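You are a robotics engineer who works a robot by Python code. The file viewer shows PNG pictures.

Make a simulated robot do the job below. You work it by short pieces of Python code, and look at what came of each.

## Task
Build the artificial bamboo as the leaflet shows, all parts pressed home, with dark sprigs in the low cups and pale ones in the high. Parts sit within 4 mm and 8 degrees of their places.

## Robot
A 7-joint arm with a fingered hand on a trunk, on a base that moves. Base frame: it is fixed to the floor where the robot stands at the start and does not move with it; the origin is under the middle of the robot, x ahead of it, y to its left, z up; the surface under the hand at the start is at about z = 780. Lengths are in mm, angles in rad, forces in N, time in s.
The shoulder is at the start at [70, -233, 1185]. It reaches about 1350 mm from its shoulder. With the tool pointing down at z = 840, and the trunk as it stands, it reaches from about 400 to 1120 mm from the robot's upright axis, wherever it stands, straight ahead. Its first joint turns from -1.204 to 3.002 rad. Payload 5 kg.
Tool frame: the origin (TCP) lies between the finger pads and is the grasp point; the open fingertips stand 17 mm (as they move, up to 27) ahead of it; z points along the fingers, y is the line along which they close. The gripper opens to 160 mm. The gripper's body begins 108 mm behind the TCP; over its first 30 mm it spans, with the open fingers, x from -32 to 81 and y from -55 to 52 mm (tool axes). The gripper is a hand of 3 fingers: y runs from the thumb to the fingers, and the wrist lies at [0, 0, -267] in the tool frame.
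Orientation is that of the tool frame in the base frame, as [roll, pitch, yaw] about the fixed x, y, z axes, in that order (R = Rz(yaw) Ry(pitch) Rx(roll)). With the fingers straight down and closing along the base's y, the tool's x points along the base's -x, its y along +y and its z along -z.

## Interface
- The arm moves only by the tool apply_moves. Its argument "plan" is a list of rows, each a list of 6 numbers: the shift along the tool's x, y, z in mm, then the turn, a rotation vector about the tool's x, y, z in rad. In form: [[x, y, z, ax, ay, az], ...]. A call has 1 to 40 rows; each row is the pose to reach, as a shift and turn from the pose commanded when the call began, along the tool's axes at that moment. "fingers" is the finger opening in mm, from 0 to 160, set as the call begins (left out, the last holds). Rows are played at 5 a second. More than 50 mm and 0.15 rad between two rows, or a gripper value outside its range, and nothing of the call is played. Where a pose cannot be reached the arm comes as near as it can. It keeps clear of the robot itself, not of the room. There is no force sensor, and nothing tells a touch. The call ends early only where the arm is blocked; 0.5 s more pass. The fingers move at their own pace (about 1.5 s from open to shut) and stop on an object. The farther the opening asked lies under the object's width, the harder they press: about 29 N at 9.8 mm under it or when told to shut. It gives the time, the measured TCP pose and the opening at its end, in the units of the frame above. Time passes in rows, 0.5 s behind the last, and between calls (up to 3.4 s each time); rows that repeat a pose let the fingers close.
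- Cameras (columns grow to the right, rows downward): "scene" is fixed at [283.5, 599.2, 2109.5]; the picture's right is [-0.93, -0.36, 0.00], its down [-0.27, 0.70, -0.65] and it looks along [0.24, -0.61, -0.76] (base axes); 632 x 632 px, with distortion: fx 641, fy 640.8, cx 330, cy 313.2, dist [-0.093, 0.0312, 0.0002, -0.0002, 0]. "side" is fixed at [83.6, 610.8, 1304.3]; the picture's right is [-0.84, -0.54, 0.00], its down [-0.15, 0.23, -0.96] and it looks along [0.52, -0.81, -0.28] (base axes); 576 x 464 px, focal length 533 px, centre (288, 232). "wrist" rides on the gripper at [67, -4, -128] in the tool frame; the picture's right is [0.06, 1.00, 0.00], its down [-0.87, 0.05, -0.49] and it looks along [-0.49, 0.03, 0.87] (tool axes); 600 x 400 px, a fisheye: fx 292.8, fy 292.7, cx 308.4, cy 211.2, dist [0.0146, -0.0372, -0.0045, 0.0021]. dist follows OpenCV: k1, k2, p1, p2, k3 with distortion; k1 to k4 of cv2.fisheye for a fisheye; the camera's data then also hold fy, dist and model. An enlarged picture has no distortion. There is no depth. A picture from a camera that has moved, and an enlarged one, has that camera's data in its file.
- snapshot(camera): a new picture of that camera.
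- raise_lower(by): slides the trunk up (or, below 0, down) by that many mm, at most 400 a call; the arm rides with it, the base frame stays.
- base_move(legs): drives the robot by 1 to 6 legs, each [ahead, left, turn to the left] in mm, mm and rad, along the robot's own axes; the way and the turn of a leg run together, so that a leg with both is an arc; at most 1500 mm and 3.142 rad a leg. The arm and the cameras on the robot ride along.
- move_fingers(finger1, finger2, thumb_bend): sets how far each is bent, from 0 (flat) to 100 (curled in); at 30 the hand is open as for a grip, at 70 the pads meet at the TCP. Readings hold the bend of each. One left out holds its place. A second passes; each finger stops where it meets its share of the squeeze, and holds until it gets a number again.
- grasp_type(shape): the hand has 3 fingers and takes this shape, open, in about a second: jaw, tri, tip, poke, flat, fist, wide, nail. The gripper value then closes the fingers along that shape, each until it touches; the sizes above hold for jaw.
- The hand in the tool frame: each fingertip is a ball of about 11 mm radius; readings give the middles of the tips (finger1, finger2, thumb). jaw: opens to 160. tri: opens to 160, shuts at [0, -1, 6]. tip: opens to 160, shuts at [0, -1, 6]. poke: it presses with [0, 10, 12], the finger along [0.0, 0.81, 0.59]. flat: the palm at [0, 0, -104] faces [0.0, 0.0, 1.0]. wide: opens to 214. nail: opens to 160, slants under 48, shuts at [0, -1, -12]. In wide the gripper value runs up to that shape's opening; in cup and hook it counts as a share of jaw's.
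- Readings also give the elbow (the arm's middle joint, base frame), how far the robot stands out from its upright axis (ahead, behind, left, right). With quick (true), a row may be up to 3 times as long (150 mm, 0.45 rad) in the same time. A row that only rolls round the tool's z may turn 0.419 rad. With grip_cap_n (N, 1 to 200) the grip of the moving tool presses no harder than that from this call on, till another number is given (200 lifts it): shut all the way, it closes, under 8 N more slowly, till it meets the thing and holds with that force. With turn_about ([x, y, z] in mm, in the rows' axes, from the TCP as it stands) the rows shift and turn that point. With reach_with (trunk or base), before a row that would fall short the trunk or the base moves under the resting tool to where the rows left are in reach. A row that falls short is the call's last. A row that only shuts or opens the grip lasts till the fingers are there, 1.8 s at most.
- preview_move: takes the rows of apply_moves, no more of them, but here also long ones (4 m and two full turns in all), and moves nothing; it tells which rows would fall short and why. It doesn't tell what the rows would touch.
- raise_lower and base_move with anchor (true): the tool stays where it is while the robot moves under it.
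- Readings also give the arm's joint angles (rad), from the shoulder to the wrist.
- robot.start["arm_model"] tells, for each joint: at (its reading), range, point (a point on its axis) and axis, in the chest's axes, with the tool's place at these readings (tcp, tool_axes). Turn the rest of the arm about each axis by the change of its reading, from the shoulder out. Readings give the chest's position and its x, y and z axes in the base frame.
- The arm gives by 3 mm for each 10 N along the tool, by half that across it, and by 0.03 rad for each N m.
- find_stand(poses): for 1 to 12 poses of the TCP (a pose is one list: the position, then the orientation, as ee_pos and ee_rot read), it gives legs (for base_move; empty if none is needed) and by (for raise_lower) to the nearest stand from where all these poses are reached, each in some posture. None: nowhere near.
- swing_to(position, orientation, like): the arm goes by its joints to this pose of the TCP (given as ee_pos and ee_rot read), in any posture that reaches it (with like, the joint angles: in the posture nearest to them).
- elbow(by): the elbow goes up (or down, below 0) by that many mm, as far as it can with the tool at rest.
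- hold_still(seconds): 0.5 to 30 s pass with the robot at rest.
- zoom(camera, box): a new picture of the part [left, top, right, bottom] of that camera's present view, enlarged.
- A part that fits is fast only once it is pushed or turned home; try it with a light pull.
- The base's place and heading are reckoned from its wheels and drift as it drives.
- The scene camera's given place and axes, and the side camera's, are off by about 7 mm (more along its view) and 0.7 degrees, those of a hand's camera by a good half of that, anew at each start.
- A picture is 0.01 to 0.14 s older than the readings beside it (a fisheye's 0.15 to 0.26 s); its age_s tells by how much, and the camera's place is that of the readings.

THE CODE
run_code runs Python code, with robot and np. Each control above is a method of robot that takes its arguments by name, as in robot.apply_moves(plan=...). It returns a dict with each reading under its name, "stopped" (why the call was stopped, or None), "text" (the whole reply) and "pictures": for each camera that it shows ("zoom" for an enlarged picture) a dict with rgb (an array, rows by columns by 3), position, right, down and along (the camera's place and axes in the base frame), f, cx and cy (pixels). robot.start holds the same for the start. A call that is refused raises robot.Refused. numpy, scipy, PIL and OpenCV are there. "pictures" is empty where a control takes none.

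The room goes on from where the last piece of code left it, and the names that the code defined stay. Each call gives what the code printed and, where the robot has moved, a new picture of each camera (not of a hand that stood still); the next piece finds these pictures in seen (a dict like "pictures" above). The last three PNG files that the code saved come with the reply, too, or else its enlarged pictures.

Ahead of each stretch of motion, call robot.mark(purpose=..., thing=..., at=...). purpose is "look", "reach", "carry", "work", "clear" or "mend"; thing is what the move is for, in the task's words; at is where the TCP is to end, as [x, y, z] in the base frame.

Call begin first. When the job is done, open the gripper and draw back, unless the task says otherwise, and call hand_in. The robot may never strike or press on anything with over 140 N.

Request:
begin()

```text
The code runs in /workdir/runs/start0.
t: 0.0
ee_pos: [466.0, -651.5, 1048.8]
ee_rot: [3.139, -0.003, -3.141]
finger_gap: 159.8
shape: jaw
bend: [30.0, 30.0, 30.0]
fingertips: [[15.3, 89.8, 6.7], [-14.0, 90.0, 6.3], [0.5, -91.9, 4.9]]
joint angles: [0.222, 2.152, -0.225, 2.096, -1.295, 0.496, 0.464]
elbow: [41.1, -707.9, 1486.9]
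trunk travel left (down, up): [-575.0, 365.0]
robot x, y, heading: [3.0, 4.4, -0.004]
stands out: [523.0, 280.0, 280.0, 812.0]
chest position: [2.8, -6.2, 1183.8]
chest axes: [[1.0, 0.0, -0.0017], [0.0, 1.0, 0.0059], [0.0017, -0.0059, 1.0]]
at 0 s; pictures: scene, wrist, side
```

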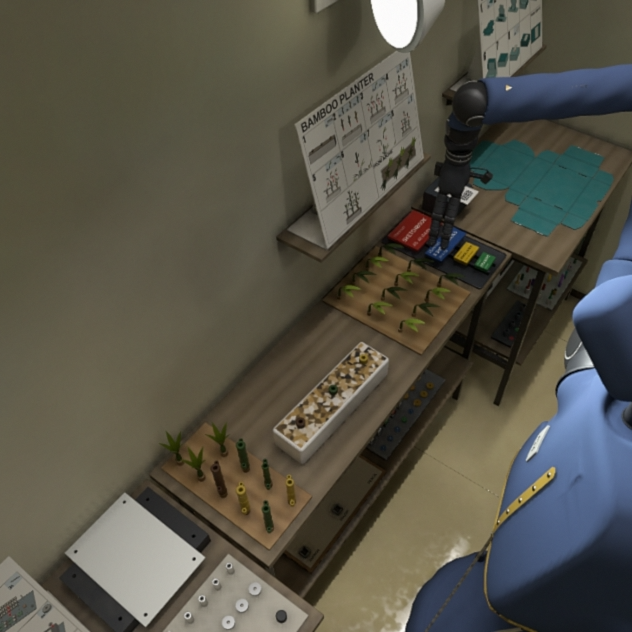

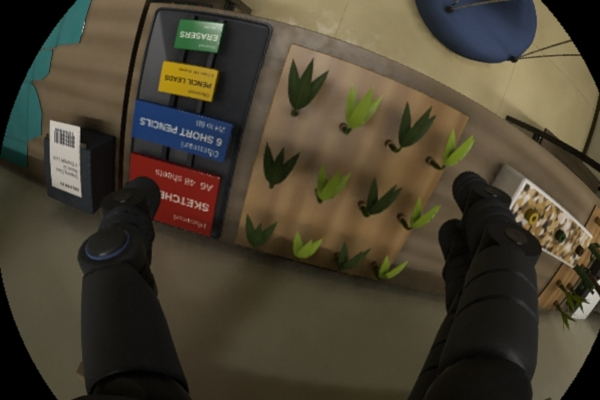

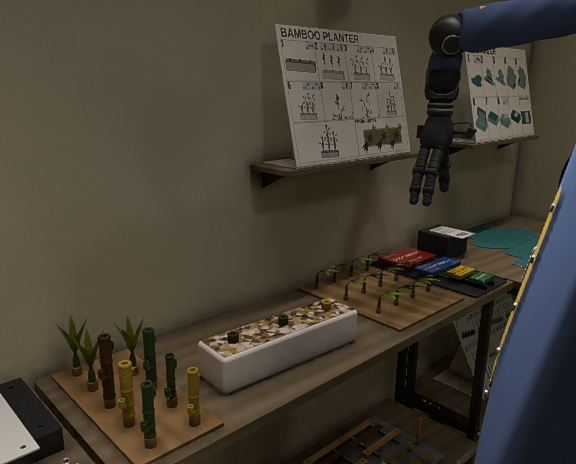

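```python
from PIL import Image
import cv2, json
print(robot.start.keys())
print(robot.start["arm_model"])
for k,p in robot.start["pictures"].items():
    print(k,{a:b for a,b in p.items() if a!='rgb'})
def save(p,name):
    Image.fromarray(p['rgb'] if isinstance(p,dict) else p).save(name)
r=robot.zoom(camera="side",box=[270,15,420,170])
z=r['pictures']['zoom'];print({a:b for a,b in z.items() if a!='rgb'}, z['rgb'].shape)
save(z,'a.png')
r=robot.zoom(camera="scene",box=[280,45,440,255])
z=r['pictures']['zoom'];print({a:b for a,b in z.items() if a!='rgb'}, z['rgb'].shape)
save(z,'b.png')
```

```text
dict_keys(['stopped', 'text', 't', 'ee_pos', 'ee_rot', 'finger_gap', 'shape', 'bend', 'fingertips', 'joint angles', 'elbow', 'trunk travel left (down, up)', 'robot x, y, heading', 'stands out', 'chest position', 'chest axes', 'pictures', 'arm_model'])
{'at': [0.22148, 2.15164, -0.22427, 2.09649, -1.29538, 0.4955, 0.46373], 'range': [[-1.15192, 2.96706], [-0.40143, 2.56563], [-2.56563, 2.56563], [0.03491, 2.51327], [-1.46608, 1.46608], [-2.00713, 2.00713], [-3.00197, 3.00197]], 'point': [[68.0, -138.3, 1.5], [68.0, -226.2, 2.0], [47.5, -366.6, 93.0], [37.1, -698.6, 306.6], [441.7, -595.5, 222.8], [462.0, -636.4, 140.4], [462.1, -637.0, 85.4]], 'axis': [[0.0, -1.0, 0.0059], [-0.9752, -0.0013, -0.2214], [-0.1215, -0.8328, 0.54], [0.0365, 0.5399, 0.8409], [0.3927, -0.7815, 0.4848], [0.8943, 0.4476, -0.0028], [0.0023, -0.0108, -0.9999]], 'slides': [False, False, False, False, False, False, False], 'tcp': [462.6, -639.3, -126.3], 'tool_axes': [[-1.0, -0.0003, -0.0022], [-0.0003, 0.9999, -0.0108], [0.0023, -0.0108, -0.9999]]}
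scene {'position': array([ 283.5,  599.2, 2109.5]), 'right': array([-0.932 , -0.3624,  0.    ]), 'down': array([-0.274 ,  0.7047, -0.6545]), 'along': array([ 0.2371, -0.61  , -0.7561]), 'f': 641.0, 'cx': 330.0, 'cy': 313.2, 'fy': 640.8, 'dist': array([-0.093 ,  0.0312,  0.0002, -0.0002,  0.    ]), 'model': 'radial', 'age_s': 0.103}
wrist {'position': array([ 399.3, -656.3, 1177.1]), 'right': array([-6.380e-02,  9.979e-01,  5.000e-04]), 'down': array([0.8699, 0.0554, 0.4902]), 'along': array([ 0.4891,  0.0317, -0.8716]), 'f': 292.8, 'cx': 308.4, 'cy': 211.2, 'fy': 292.7, 'dist': array([ 0.0146, -0.0372, -0.0045,  0.0021]), 'model': 'fisheye', 'age_s': 0.179}
side {'position': array([  83.6,  610.8, 1304.3]), 'right': array([-0.8393, -0.5437,  0.    ]), 'down': array([-0.1504,  0.2322, -0.961 ]), 'along': array([ 0.5224, -0.8065, -0.2767]), 'f': 533.2, 'cx': 288.0, 'cy': 232.0, 'age_s': 0.113}
{'position': array([  83.6,  610.8, 1304.3]), 'right': array([-0.8393, -0.5437,  0.    ]), 'down': array([-0.1504,  0.2322, -0.961 ]), 'along': array([ 0.5224, -0.8065, -0.2767]), 'f': 1596.2, 'cx': 117.4, 'cy': 649.6, 'age_s': 0.113} (464, 576, 3)
{'position': array([ 283.5,  599.2, 2109.5]), 'right': array([-0.932 , -0.3624,  0.    ]), 'down': array([-0.274 ,  0.7047, -0.6545]), 'along': array([ 0.2371, -0.61  , -0.7561]), 'f': 1883.2, 'cx': 225.7, 'cy': 803.2, 'age_s': 0.103} (632, 632, 3)
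at 0 s; pictures: a.png, b.png
```

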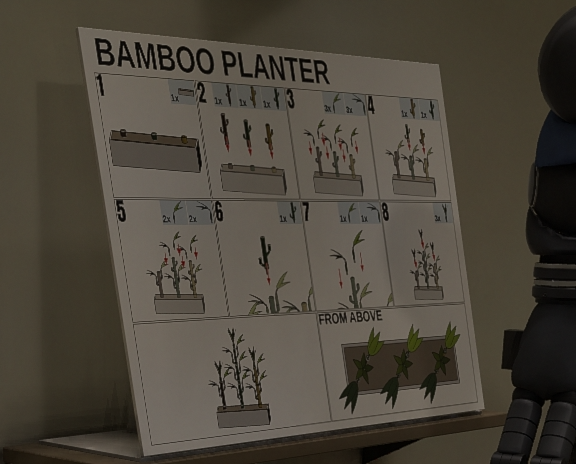

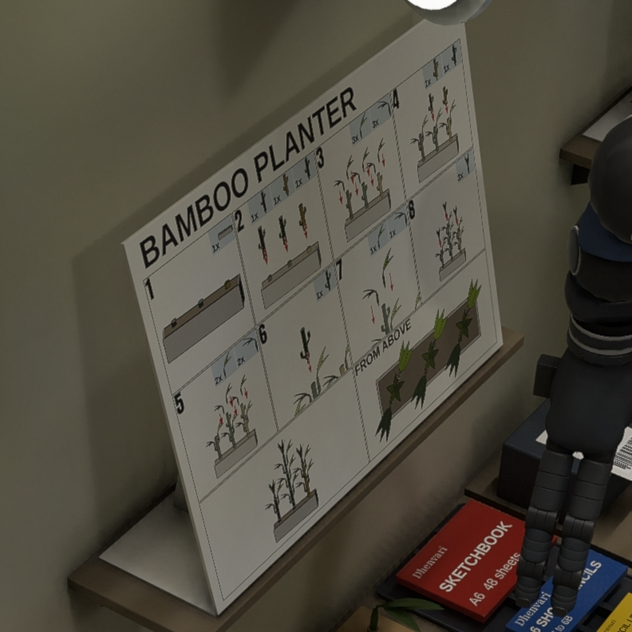

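```python
def zm(cam,cx,cy,fac=6):
    W,H={'side':(576,464),'scene':(632,632),'wrist':(600,400)}[cam]
    w,h=W/fac,H/fac
    l=min(max(cx-w/2,0),W-w);t=min(max(cy-h/2,0),H-h)
    r=robot.zoom(camera=cam,box=[l,t,l+w,t+h])
    return r['pictures']['zoom']
def enh(a,g=1.6,s=2):
    a=np.clip(a.astype(float)*g,0,255).astype(np.uint8)
    return cv2.resize(a,None,fx=s,fy=s,interpolation=cv2.INTER_CUBIC)
z1=zm('side',318,70);z2=zm('side',368,72);z3=zm('side',345,128)
print(z1['f'])
save(enh(z1['rgb']),'a.png');save(enh(z2['rgb']),'b.png');save(enh(z3['rgb']),'c.png')
```

```text
3196.5
at 0 s; pictures: a.png, b.png, c.png
```

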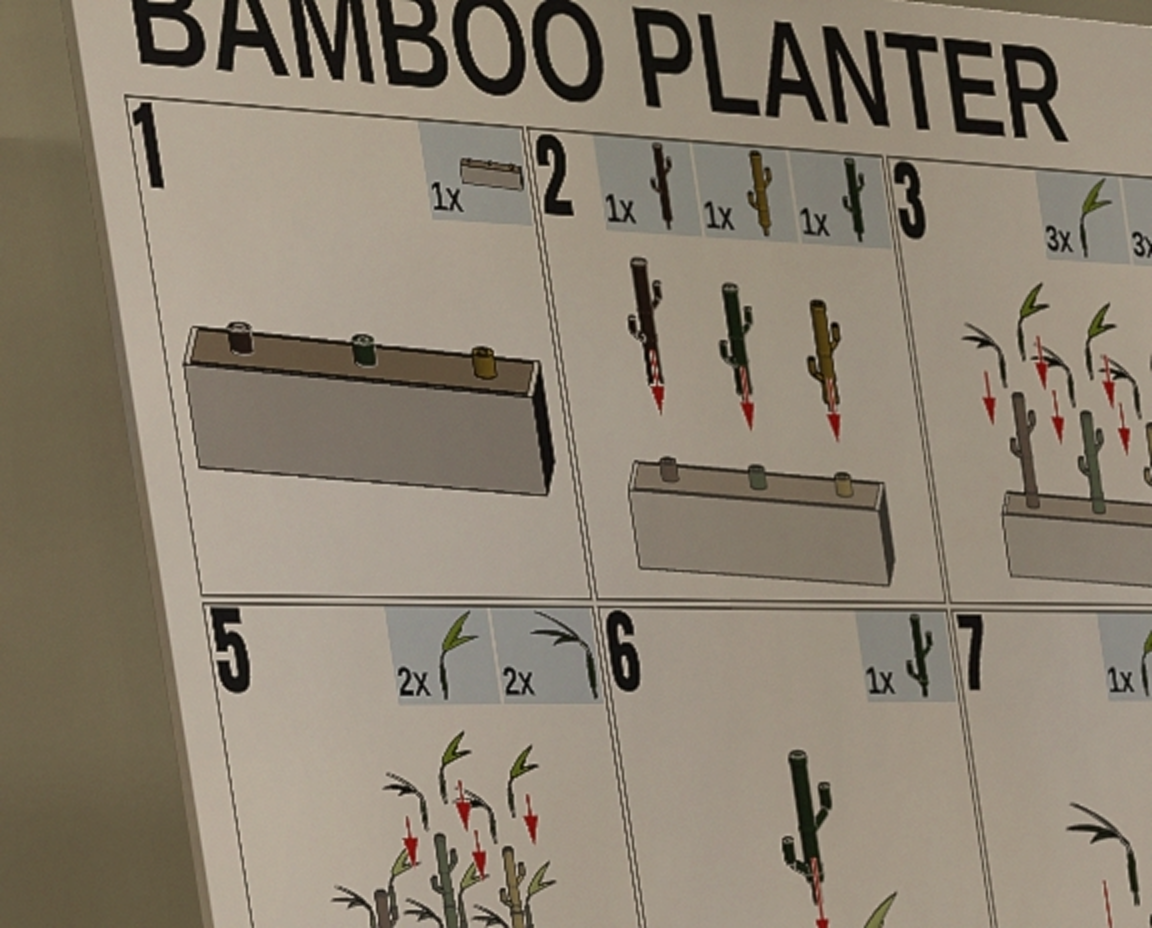

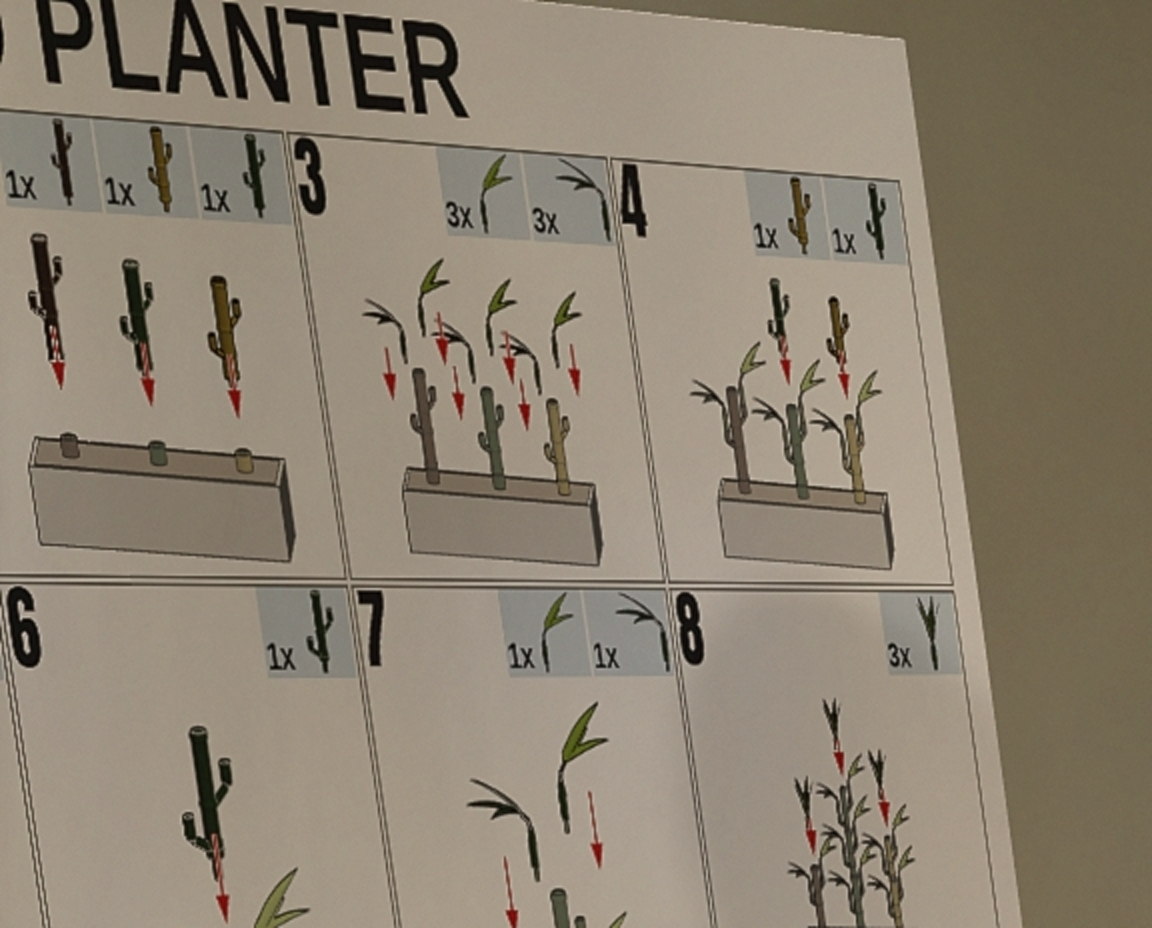

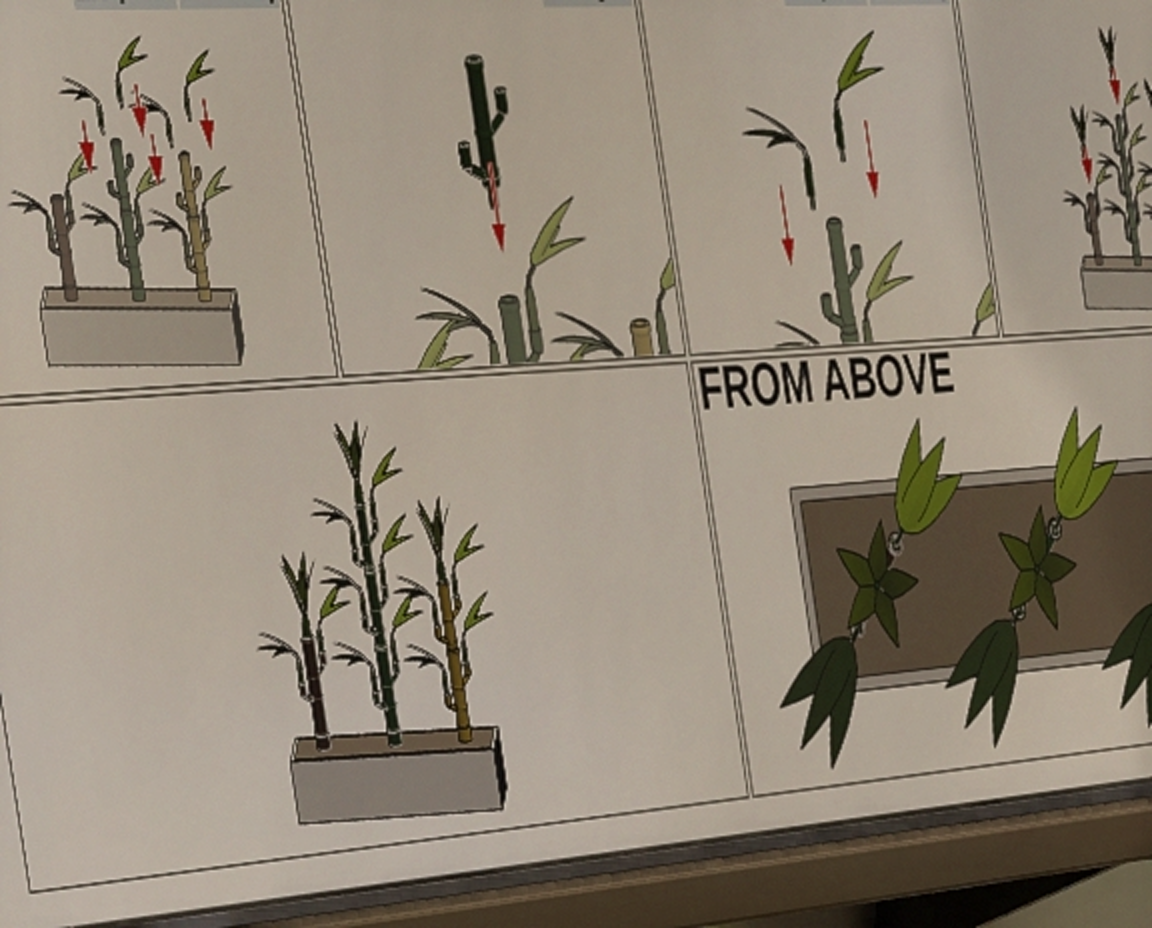

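```python
z1=zm('side',375,130);z2=zm('side',130,385,3.2);z3=zm('scene',232,478,4)
save(enh(z1['rgb']),'a.png');save(enh(z2['rgb']),'b.png');save(enh(z3['rgb']),'c.png')
```

```text
at 0 s; pictures: a.png, b.png, c.png
```

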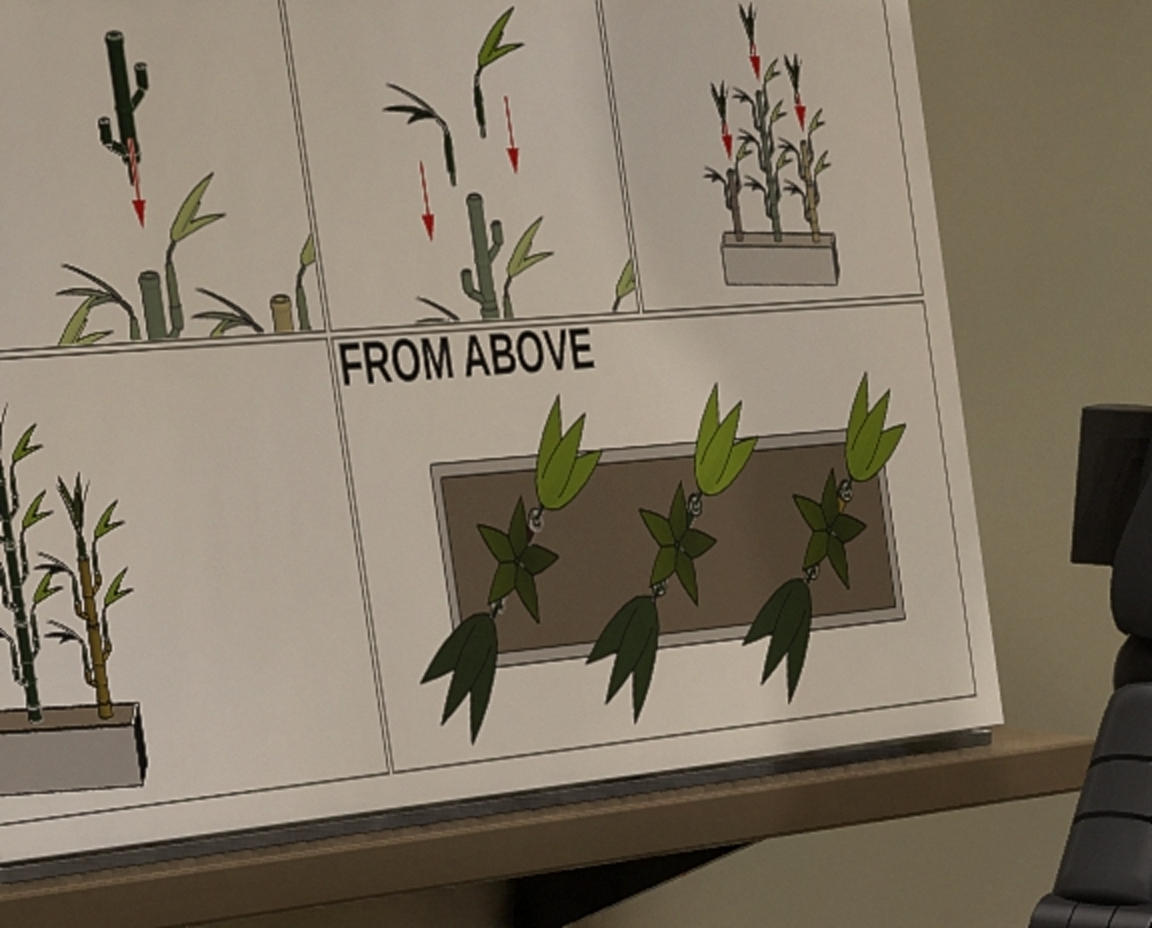

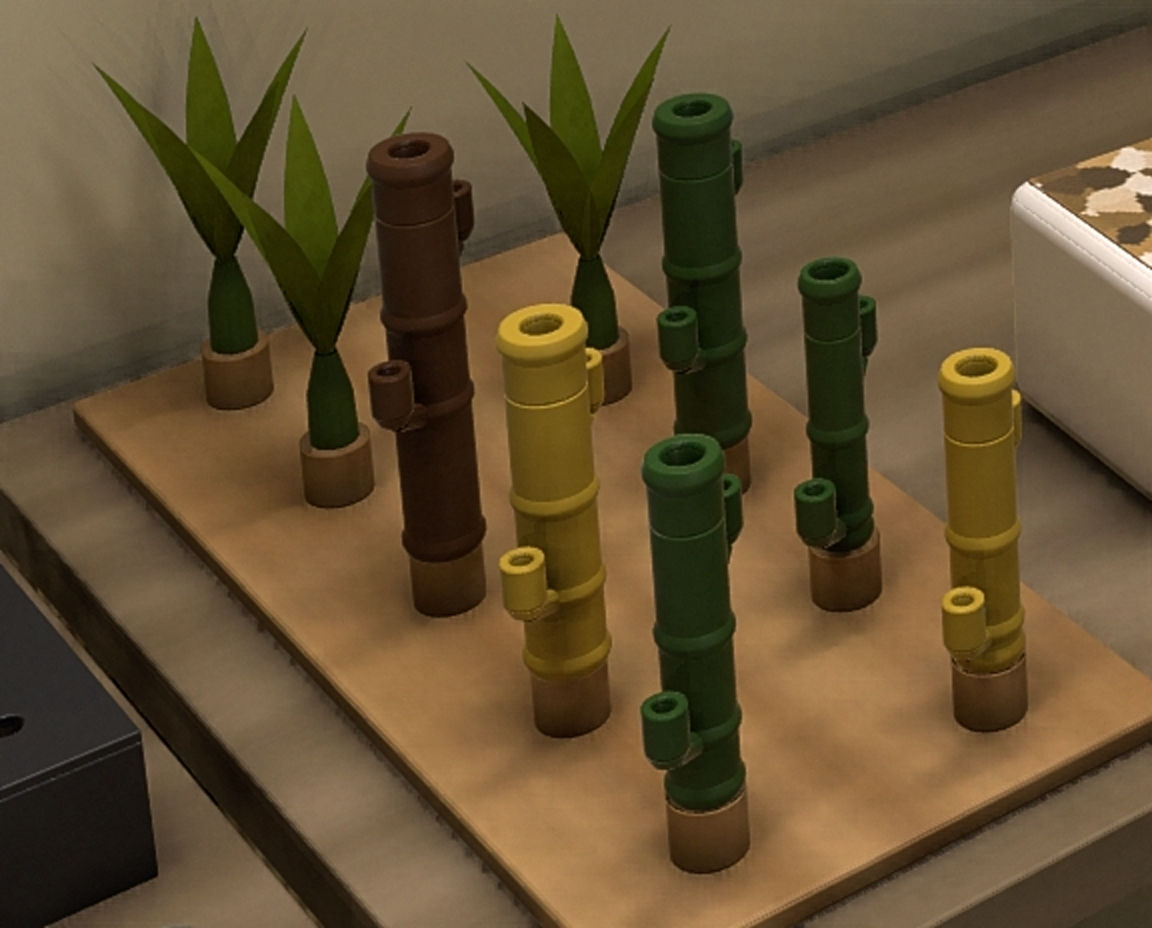

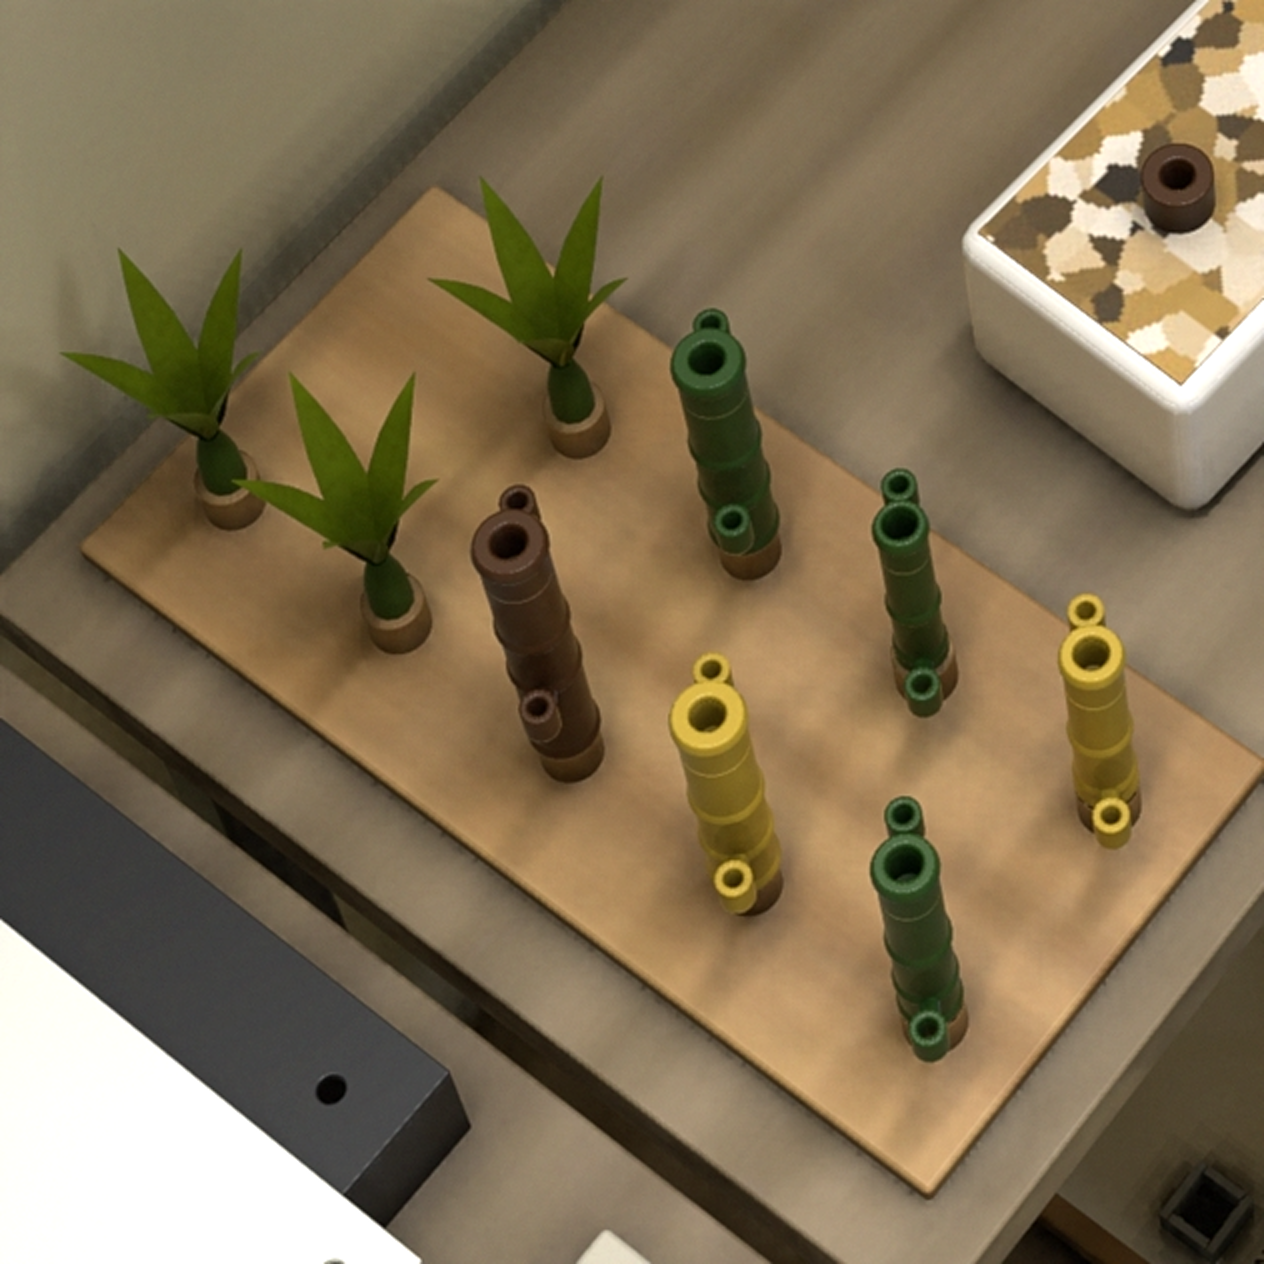

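```python
z1=zm('scene',332,402,4.5);z2=zm('scene',398,297,4);z3=zm('side',380,290,3.2)
save(enh(z1['rgb']),'a.png');save(enh(z2['rgb']),'b.png');save(enh(z3['rgb']),'c.png')
```

```text
at 0 s; pictures: a.png, b.png, c.png
```

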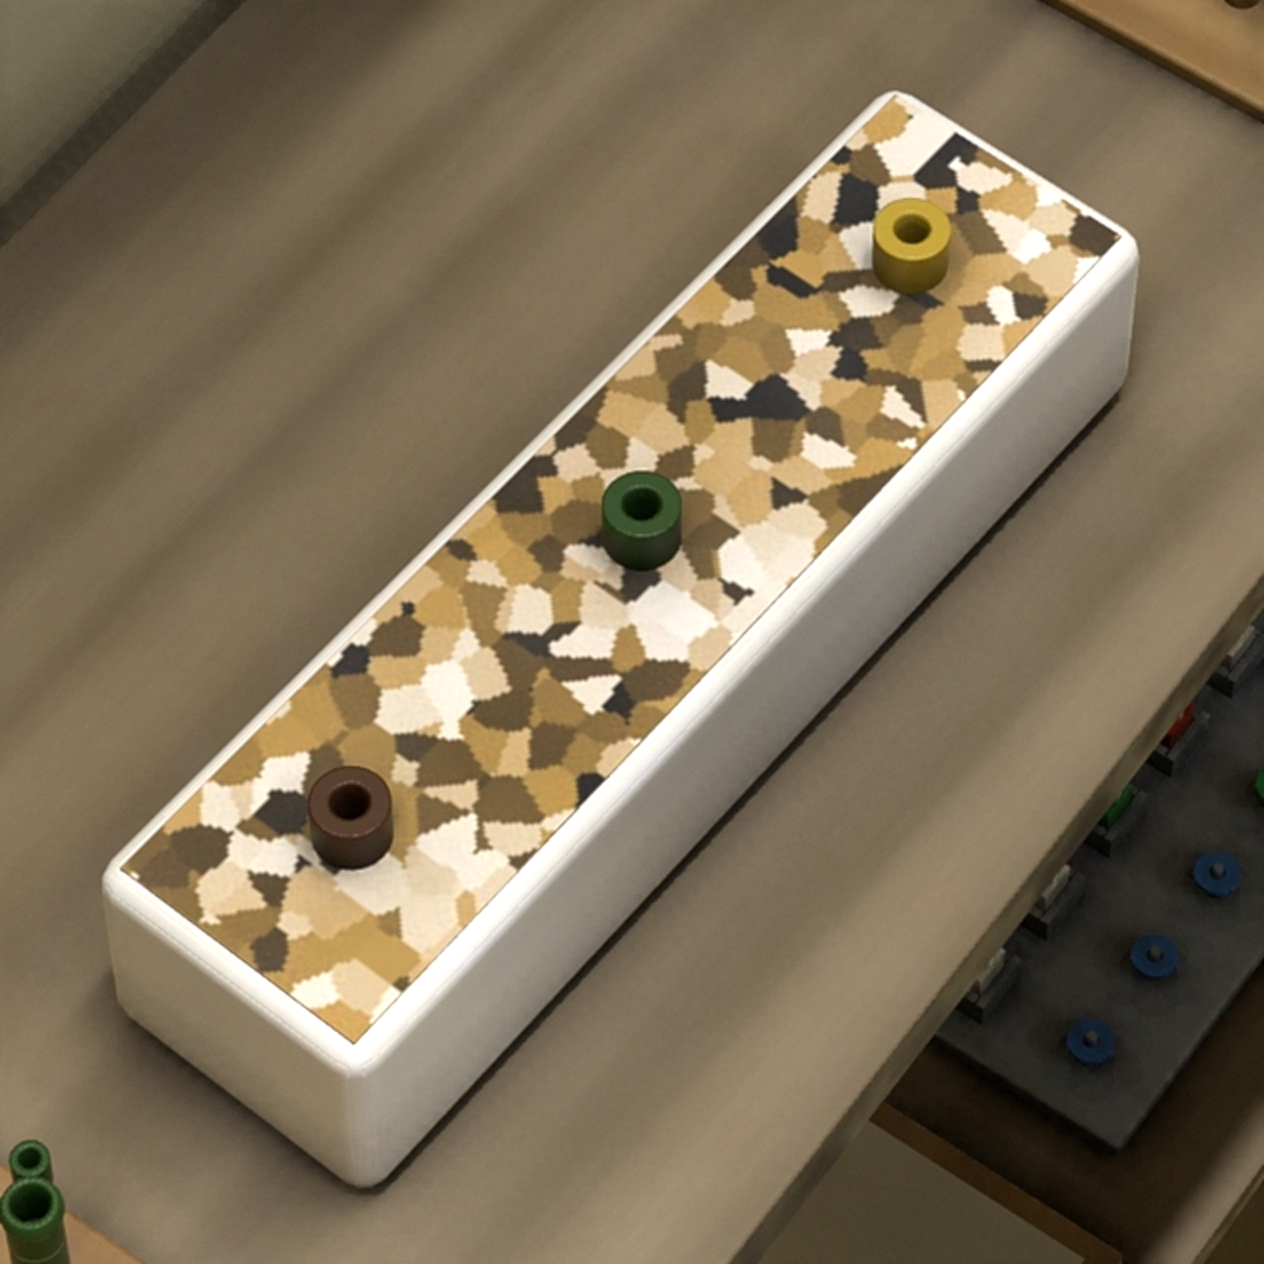

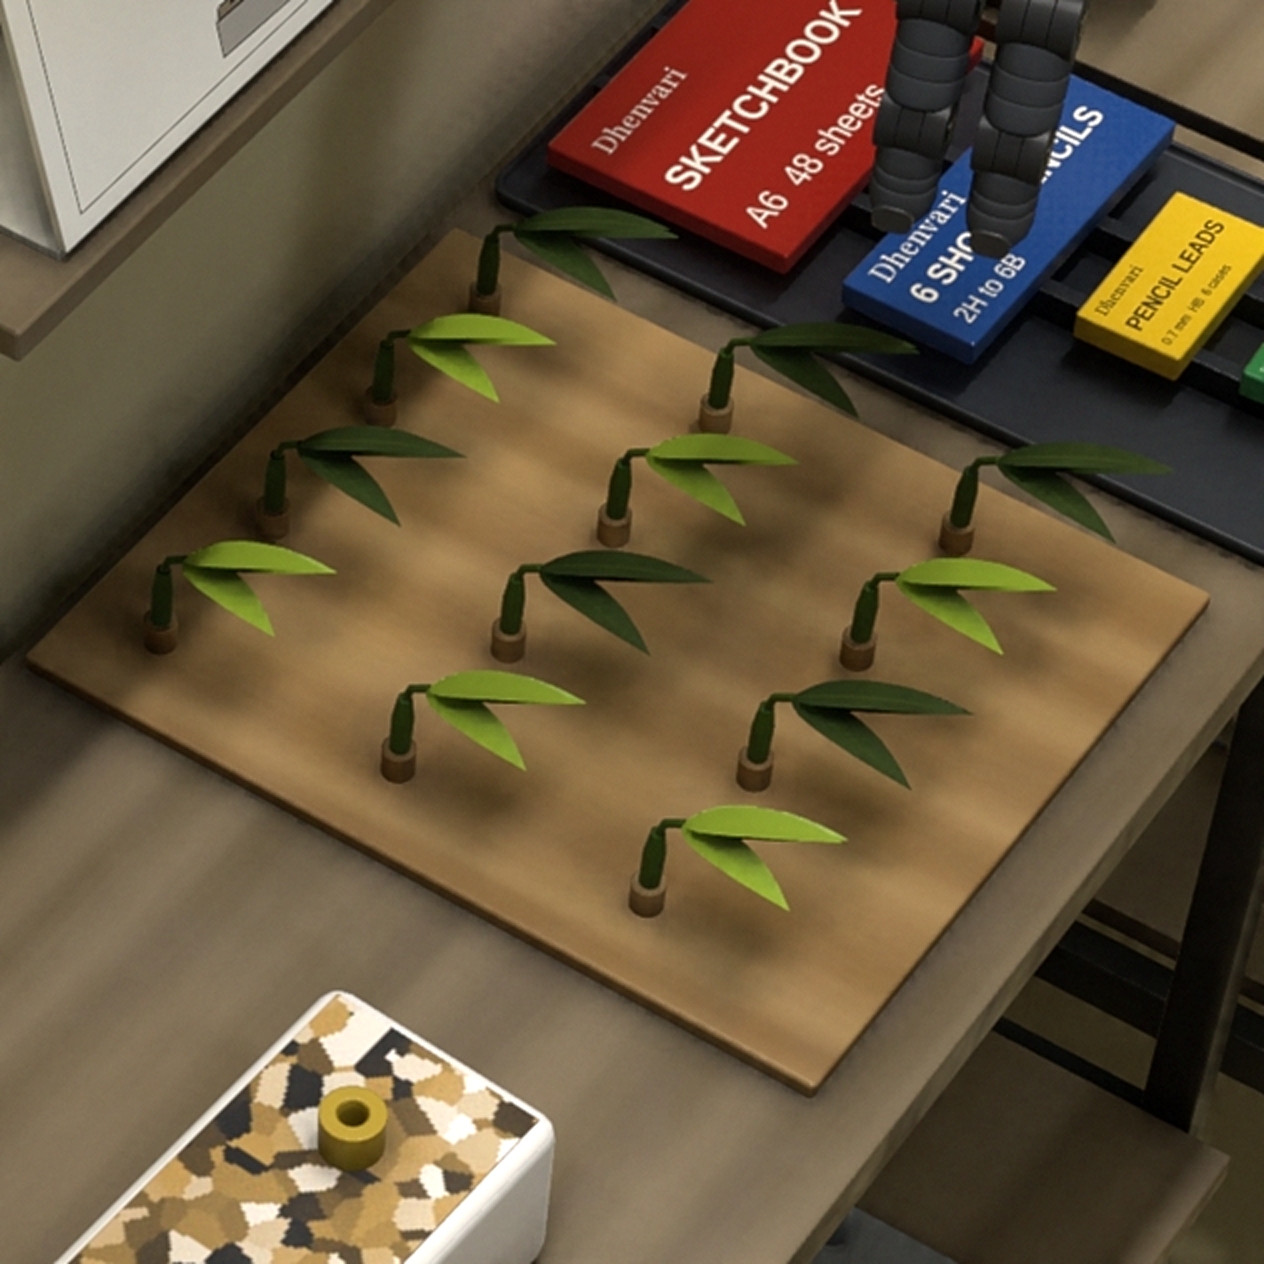

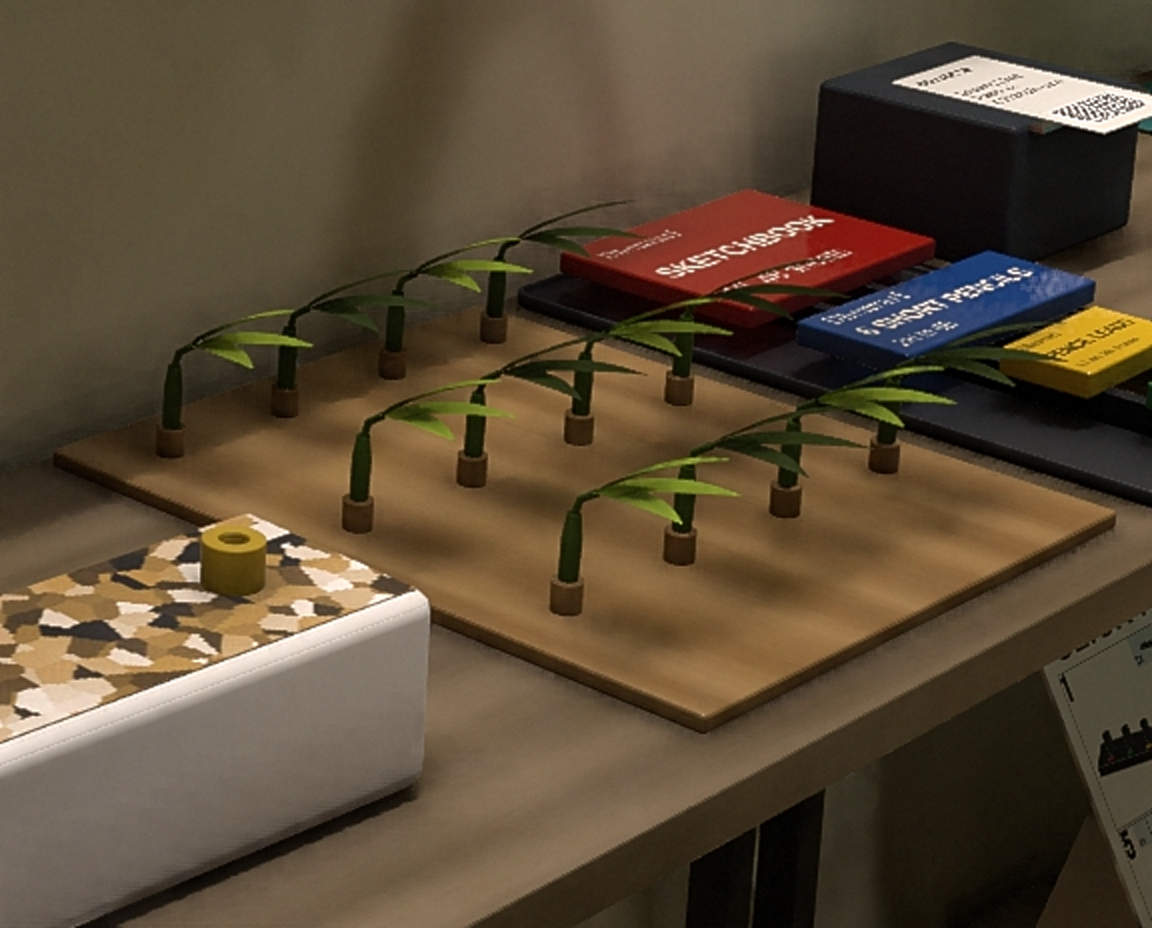

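```python
import pickle, time
from scipy.spatial.transform import Rotation as Rot
from scipy.optimize import least_squares
np.set_printoptions(precision=2,suppress=True,linewidth=160)
def mosaic(cam,box,F=None):
    W,H={'side':(576,464),'scene':(632,632),'wrist':(600,400)}[cam]
    w,h=W/6,H/6
    nx=max(1,int(np.ceil((box[2]-box[0]-w)/(w*0.85)))+1); ny=max(1,int(np.ceil((box[3]-box[1]-h)/(h*0.85)))+1)
    tiles=[]
    for cy in np.linspace(box[1]+h/2,box[3]-h/2,ny):
        for cx in np.linspace(box[0]+w/2,box[2]-w/2,nx):
            tiles.append(zm(cam,cx,cy))
    return tiles
t0=time.time()
a=zm('scene',232,478);b=zm('scene',400,297);c=zm('wrist',350,170,3)
for p in (a,b,c): print({k:v for k,v in p.items() if k!='rgb'})
print(time.time()-t0)
save(c,'a.png')
```

```text
{'position': array([ 283.5,  599.2, 2109.5]), 'right': array([-0.93, -0.36,  0.  ]), 'down': array([-0.27,  0.7 , -0.65]), 'along': array([ 0.24, -0.61, -0.76]), 'f': 3737.7, 'cx': 894.4, 'cy': -656.0, 'age_s': 0.103}
{'position': array([ 283.5,  599.2, 2109.5]), 'right': array([-0.93, -0.36,  0.  ]), 'down': array([-0.27,  0.7 , -0.65]), 'along': array([ 0.24, -0.61, -0.76]), 'f': 3824.0, 'cx': -103.4, 'cy': 413.2, 'age_s': 0.103}
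{'position': array([ 399.3, -656.3, 1177.1]), 'right': array([-0.06,  1.  ,  0.  ]), 'down': array([0.87, 0.06, 0.49]), 'along': array([ 0.49,  0.03, -0.87]), 'f': 784.0, 'cx': 165.8, 'cy': 428.1, 'age_s': 0.179}
3.9555106163024902
at 0 s; pictures: a.png
```

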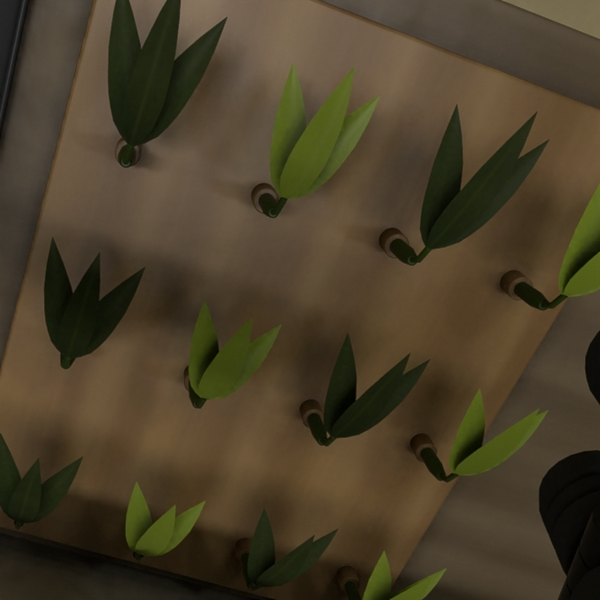

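```python
print(c['rgb'].shape)
def stitch(tiles,F):
    lo=np.array([min(-t['cx']/t['f'] for t in tiles),min(-t['cy']/t['f'] for t in tiles)])
    hi=np.array([max((t['rgb'].shape[1]-t['cx'])/t['f'] for t in tiles),max((t['rgb'].shape[0]-t['cy'])/t['f'] for t in tiles)])
    cx,cy=np.ceil(-lo*F); W,H=np.ceil((hi-lo)*F).astype(int)
    acc=np.zeros((H,W,3),np.float32);ws=np.zeros((H,W),np.float32)
    for t in tiles:
        s=F/t['f']; M=np.array([[s,0,cx-s*t['cx']],[0,s,cy-s*t['cy']]])
        h,w=t['rgb'].shape[:2]
        wy=np.minimum(np.arange(h),np.arange(h)[::-1])[:,None];wx=np.minimum(np.arange(w),np.arange(w)[::-1])[None]
        wt=(np.minimum(wy,wx).astype(np.float32))**2
        wi=cv2.warpAffine(wt,M,(W,H));acc+=cv2.warpAffine(t['rgb'].astype(np.float32),M,(W,H),flags=cv2.INTER_CUBIC,borderMode=cv2.BORDER_REPLICATE)*wi[...,None];ws+=wi
    o={k:v for k,v in tiles[0].items()};o.update(f=F,cx=cx,cy=cy,rgb=np.clip(acc/np.maximum(ws,1e-6)[...,None],0,255).astype(np.uint8))
    return o
ts=mosaic('scene',[150,410,320,560])+mosaic('scene',[265,335,400,470])+mosaic('scene',[315,170,490,360])
S0=stitch(ts,3800.)
td=mosaic('side',[40,305,230,464])+mosaic('side',[190,285,365,400])+mosaic('side',[295,240,470,335])+mosaic('side',[385,135,481,212])
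D0=stitch(td,3200.)
print(S0['rgb'].shape,S0['cx'],S0['cy'],D0['rgb'].shape,D0['cx'],D0['cy'])
save(S0,'a.png');save(D0,'b.png');save(S0,'S0.png');save(D0,'D0.png')
```

```text
(600, 600, 3)
(2352, 2051, 3) 1092.0 859.0 (1975, 2647, 3) 1489.0 583.0
at 0 s; pictures: none, as the robot has not moved
```

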